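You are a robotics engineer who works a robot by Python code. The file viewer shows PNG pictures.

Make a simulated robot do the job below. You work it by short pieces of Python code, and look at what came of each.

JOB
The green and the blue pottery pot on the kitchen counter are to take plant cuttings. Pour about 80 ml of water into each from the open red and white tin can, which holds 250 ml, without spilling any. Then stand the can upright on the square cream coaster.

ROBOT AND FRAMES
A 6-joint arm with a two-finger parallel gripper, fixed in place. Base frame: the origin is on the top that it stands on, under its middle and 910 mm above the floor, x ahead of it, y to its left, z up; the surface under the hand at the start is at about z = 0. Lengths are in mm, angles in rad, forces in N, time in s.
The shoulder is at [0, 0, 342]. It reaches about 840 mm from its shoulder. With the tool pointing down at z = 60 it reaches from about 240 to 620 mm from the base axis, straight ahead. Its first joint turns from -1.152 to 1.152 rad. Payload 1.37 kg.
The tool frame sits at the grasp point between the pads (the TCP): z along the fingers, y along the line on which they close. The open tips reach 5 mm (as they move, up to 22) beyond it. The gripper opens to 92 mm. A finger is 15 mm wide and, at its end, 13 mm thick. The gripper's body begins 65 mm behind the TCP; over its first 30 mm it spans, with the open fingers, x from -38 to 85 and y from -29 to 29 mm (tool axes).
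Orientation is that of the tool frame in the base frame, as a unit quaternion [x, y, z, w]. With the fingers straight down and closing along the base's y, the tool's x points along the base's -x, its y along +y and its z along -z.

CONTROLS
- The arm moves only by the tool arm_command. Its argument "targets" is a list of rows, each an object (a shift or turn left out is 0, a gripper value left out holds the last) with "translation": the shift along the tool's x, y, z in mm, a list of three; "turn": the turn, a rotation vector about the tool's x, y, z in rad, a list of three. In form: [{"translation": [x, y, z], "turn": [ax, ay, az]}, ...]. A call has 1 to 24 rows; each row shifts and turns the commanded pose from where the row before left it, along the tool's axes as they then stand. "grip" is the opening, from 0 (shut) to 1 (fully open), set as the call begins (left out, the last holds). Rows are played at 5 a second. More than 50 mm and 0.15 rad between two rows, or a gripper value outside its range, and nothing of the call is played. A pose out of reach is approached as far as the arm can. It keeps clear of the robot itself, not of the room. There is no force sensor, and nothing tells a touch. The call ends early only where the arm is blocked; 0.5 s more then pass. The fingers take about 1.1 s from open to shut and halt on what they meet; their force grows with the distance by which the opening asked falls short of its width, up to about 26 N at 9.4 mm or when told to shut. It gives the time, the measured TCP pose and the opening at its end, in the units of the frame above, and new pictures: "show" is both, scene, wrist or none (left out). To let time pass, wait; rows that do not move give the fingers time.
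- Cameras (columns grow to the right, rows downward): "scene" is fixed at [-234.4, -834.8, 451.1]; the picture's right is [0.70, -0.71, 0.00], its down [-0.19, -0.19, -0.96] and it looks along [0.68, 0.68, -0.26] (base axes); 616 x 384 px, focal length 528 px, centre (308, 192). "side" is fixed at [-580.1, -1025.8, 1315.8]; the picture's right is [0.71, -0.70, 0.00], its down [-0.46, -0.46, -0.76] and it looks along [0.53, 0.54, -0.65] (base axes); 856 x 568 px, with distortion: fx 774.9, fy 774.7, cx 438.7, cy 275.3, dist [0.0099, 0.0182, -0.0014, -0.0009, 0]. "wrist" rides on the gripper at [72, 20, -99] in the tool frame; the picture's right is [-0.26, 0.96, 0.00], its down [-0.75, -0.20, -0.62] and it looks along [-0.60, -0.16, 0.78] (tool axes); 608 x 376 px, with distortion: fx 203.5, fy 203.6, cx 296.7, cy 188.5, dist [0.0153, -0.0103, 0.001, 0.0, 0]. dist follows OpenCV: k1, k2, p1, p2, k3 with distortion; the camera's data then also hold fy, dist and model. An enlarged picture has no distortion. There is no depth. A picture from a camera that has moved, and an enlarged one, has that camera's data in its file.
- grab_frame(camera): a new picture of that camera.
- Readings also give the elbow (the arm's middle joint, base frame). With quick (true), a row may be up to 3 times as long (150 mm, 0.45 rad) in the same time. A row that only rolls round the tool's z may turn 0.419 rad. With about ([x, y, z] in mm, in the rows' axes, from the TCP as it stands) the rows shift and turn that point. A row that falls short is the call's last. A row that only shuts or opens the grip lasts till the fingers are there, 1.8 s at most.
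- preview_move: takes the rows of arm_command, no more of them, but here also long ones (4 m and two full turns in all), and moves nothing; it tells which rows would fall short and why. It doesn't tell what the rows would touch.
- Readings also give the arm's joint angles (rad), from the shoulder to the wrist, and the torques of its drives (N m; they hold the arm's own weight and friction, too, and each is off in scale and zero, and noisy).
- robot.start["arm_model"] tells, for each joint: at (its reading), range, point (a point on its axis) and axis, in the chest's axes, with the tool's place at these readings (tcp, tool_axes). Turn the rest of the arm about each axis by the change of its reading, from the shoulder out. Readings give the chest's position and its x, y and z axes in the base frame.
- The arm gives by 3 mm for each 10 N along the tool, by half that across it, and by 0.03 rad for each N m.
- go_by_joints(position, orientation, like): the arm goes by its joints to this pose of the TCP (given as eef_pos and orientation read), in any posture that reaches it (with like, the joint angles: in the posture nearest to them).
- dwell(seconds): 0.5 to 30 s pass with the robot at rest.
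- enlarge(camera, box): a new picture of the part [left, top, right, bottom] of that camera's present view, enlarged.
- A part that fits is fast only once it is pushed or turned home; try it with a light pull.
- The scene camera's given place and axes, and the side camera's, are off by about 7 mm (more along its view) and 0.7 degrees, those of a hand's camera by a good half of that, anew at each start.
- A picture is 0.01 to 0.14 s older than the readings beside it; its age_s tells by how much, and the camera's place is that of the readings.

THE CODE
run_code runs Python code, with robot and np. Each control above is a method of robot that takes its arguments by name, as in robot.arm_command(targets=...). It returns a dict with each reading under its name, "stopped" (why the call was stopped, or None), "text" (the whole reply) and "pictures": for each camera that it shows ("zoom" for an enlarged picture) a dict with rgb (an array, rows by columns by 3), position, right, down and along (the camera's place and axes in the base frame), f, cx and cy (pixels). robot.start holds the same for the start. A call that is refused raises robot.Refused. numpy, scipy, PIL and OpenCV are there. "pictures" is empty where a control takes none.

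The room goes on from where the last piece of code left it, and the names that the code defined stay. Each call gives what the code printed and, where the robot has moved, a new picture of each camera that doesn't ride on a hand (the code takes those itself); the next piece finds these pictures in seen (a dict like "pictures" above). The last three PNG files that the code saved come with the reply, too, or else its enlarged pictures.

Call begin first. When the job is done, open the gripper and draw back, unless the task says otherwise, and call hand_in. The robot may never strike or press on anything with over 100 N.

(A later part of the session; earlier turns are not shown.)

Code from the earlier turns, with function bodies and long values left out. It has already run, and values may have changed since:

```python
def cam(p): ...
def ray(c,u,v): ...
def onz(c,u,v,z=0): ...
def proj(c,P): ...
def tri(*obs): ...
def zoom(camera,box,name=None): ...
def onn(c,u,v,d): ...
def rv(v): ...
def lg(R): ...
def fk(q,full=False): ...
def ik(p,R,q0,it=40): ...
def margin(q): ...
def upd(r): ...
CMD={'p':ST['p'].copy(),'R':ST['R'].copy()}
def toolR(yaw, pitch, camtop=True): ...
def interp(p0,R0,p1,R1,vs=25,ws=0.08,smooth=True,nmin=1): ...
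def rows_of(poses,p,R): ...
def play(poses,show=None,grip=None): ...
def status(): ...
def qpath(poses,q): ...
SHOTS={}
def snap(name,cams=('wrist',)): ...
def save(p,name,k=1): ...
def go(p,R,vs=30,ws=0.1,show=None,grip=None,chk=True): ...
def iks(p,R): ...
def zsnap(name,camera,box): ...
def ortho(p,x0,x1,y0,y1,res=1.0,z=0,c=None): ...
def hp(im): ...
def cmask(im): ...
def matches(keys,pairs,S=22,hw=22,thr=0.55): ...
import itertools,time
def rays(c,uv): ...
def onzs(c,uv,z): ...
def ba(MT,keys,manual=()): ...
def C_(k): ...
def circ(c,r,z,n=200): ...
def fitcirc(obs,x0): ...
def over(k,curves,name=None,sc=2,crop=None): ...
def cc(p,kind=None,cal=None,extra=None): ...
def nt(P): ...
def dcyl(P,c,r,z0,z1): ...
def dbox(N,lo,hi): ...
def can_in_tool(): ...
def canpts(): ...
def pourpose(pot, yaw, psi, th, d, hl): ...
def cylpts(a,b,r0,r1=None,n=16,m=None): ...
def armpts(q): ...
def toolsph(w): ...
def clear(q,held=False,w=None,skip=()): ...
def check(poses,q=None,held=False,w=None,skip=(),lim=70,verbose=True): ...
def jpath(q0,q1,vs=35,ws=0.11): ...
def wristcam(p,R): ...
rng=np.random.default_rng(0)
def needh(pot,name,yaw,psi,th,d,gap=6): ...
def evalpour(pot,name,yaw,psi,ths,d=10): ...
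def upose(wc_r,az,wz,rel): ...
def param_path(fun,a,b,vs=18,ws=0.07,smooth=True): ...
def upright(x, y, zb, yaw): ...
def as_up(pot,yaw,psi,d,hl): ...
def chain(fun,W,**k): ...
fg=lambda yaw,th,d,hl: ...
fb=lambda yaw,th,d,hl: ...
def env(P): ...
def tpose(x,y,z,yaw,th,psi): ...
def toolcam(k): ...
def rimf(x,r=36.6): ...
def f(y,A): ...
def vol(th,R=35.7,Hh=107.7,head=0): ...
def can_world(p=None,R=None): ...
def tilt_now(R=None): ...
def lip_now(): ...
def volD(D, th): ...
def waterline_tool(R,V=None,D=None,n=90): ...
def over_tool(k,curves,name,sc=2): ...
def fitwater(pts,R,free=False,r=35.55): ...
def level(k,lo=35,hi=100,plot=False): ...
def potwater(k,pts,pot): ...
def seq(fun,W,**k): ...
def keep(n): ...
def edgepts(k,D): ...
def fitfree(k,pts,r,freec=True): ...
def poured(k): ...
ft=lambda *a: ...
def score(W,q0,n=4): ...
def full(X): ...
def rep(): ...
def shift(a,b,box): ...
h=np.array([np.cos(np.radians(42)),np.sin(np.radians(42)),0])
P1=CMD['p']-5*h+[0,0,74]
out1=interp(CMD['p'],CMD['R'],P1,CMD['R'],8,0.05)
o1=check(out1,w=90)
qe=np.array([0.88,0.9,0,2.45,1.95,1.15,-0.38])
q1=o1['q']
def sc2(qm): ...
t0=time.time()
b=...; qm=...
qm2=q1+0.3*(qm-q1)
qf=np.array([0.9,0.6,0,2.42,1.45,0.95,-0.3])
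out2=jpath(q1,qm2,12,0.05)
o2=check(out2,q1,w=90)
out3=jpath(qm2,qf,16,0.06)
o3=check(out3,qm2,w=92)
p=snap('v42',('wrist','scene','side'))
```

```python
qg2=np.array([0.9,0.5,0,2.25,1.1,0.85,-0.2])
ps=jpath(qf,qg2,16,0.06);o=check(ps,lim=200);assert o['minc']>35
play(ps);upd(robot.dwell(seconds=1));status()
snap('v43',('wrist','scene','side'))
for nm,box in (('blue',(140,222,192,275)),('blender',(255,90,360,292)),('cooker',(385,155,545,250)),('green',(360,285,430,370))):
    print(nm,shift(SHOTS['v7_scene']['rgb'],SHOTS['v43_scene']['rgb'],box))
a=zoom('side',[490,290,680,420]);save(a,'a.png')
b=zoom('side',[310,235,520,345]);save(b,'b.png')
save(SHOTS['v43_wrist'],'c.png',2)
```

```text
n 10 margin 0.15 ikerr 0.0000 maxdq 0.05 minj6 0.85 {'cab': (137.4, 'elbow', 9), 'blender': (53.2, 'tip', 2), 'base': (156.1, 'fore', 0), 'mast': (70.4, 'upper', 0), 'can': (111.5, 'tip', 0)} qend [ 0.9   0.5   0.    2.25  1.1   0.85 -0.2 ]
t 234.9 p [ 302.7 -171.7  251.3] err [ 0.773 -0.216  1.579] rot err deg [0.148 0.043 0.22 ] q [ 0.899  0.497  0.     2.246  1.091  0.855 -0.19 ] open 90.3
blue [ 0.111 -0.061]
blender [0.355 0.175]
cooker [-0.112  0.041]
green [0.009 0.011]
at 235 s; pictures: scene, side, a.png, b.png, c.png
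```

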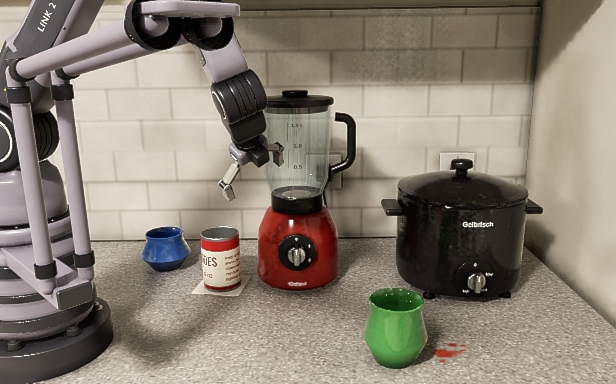

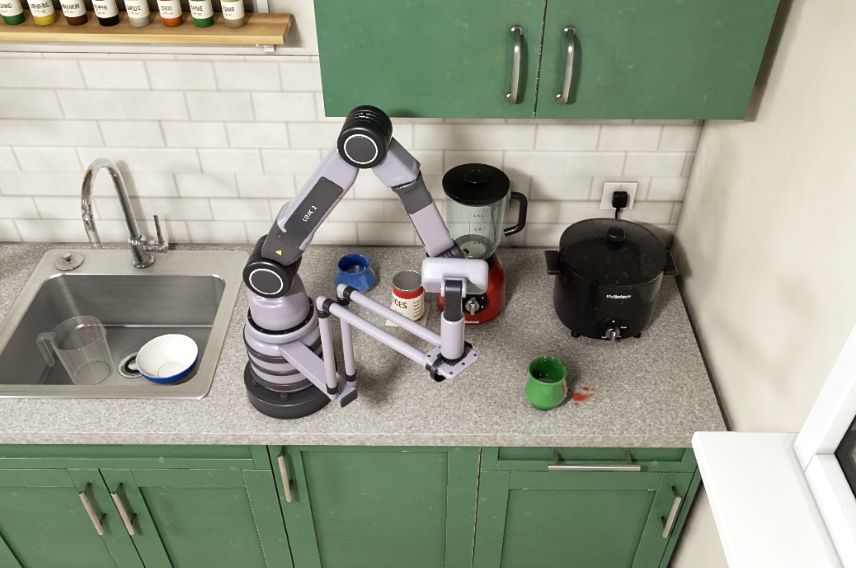

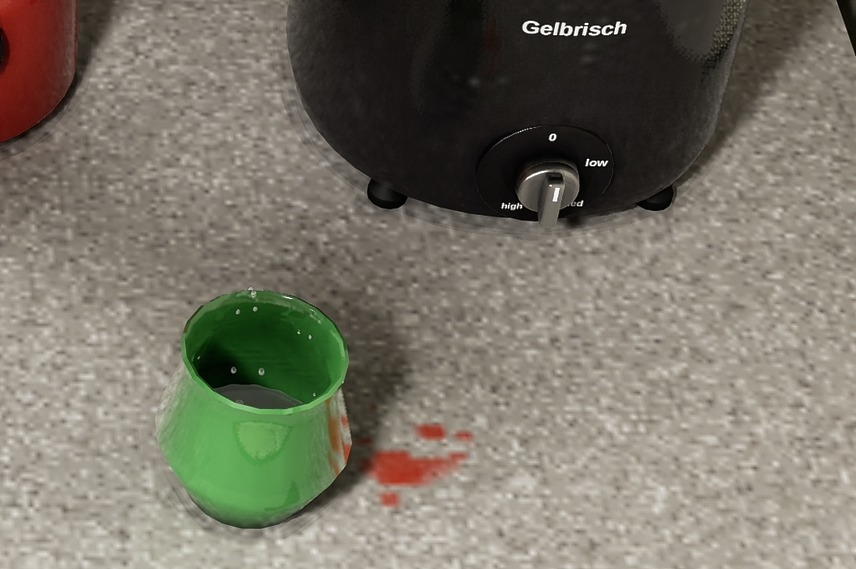

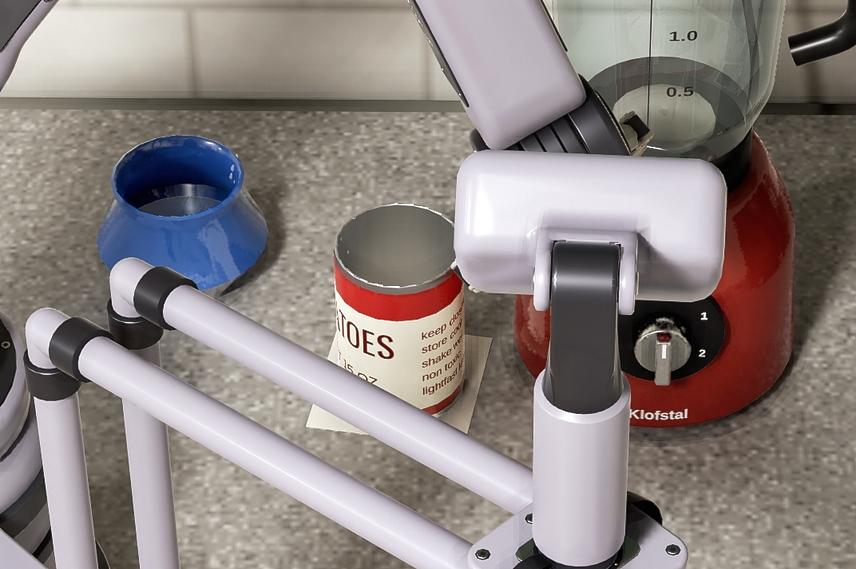

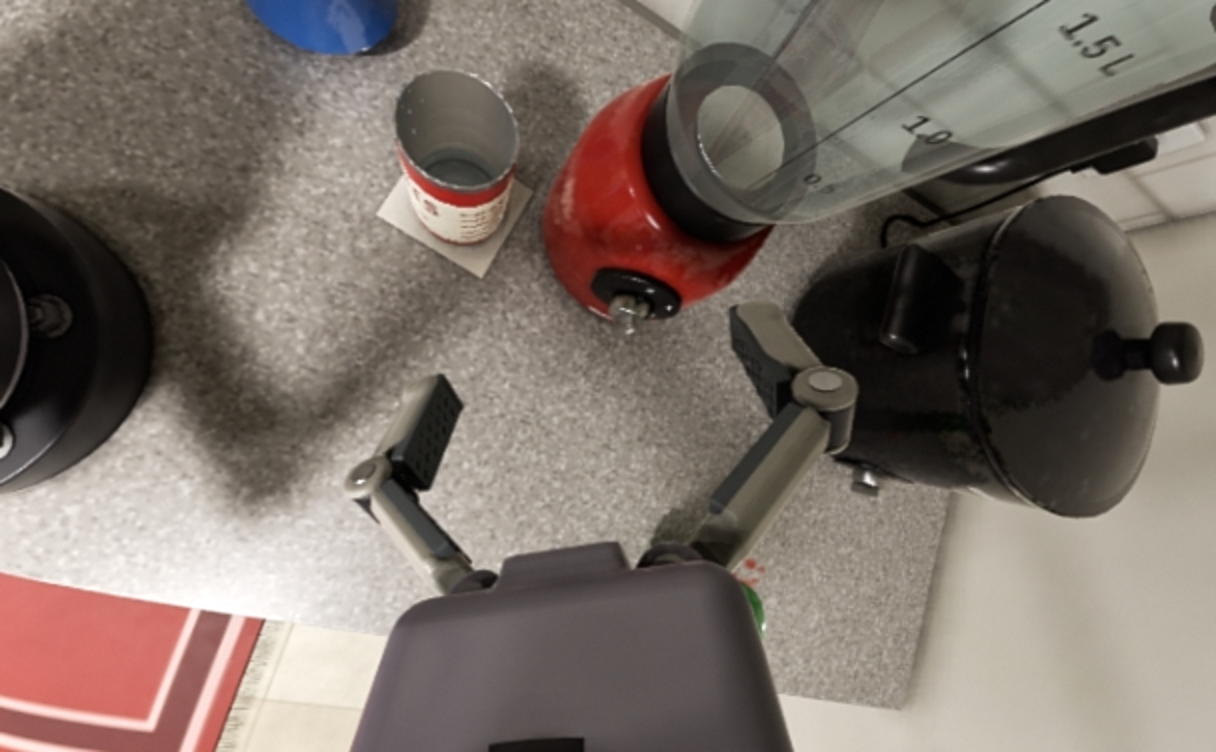

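Request:
hand_in()

```text
Handed in.
```

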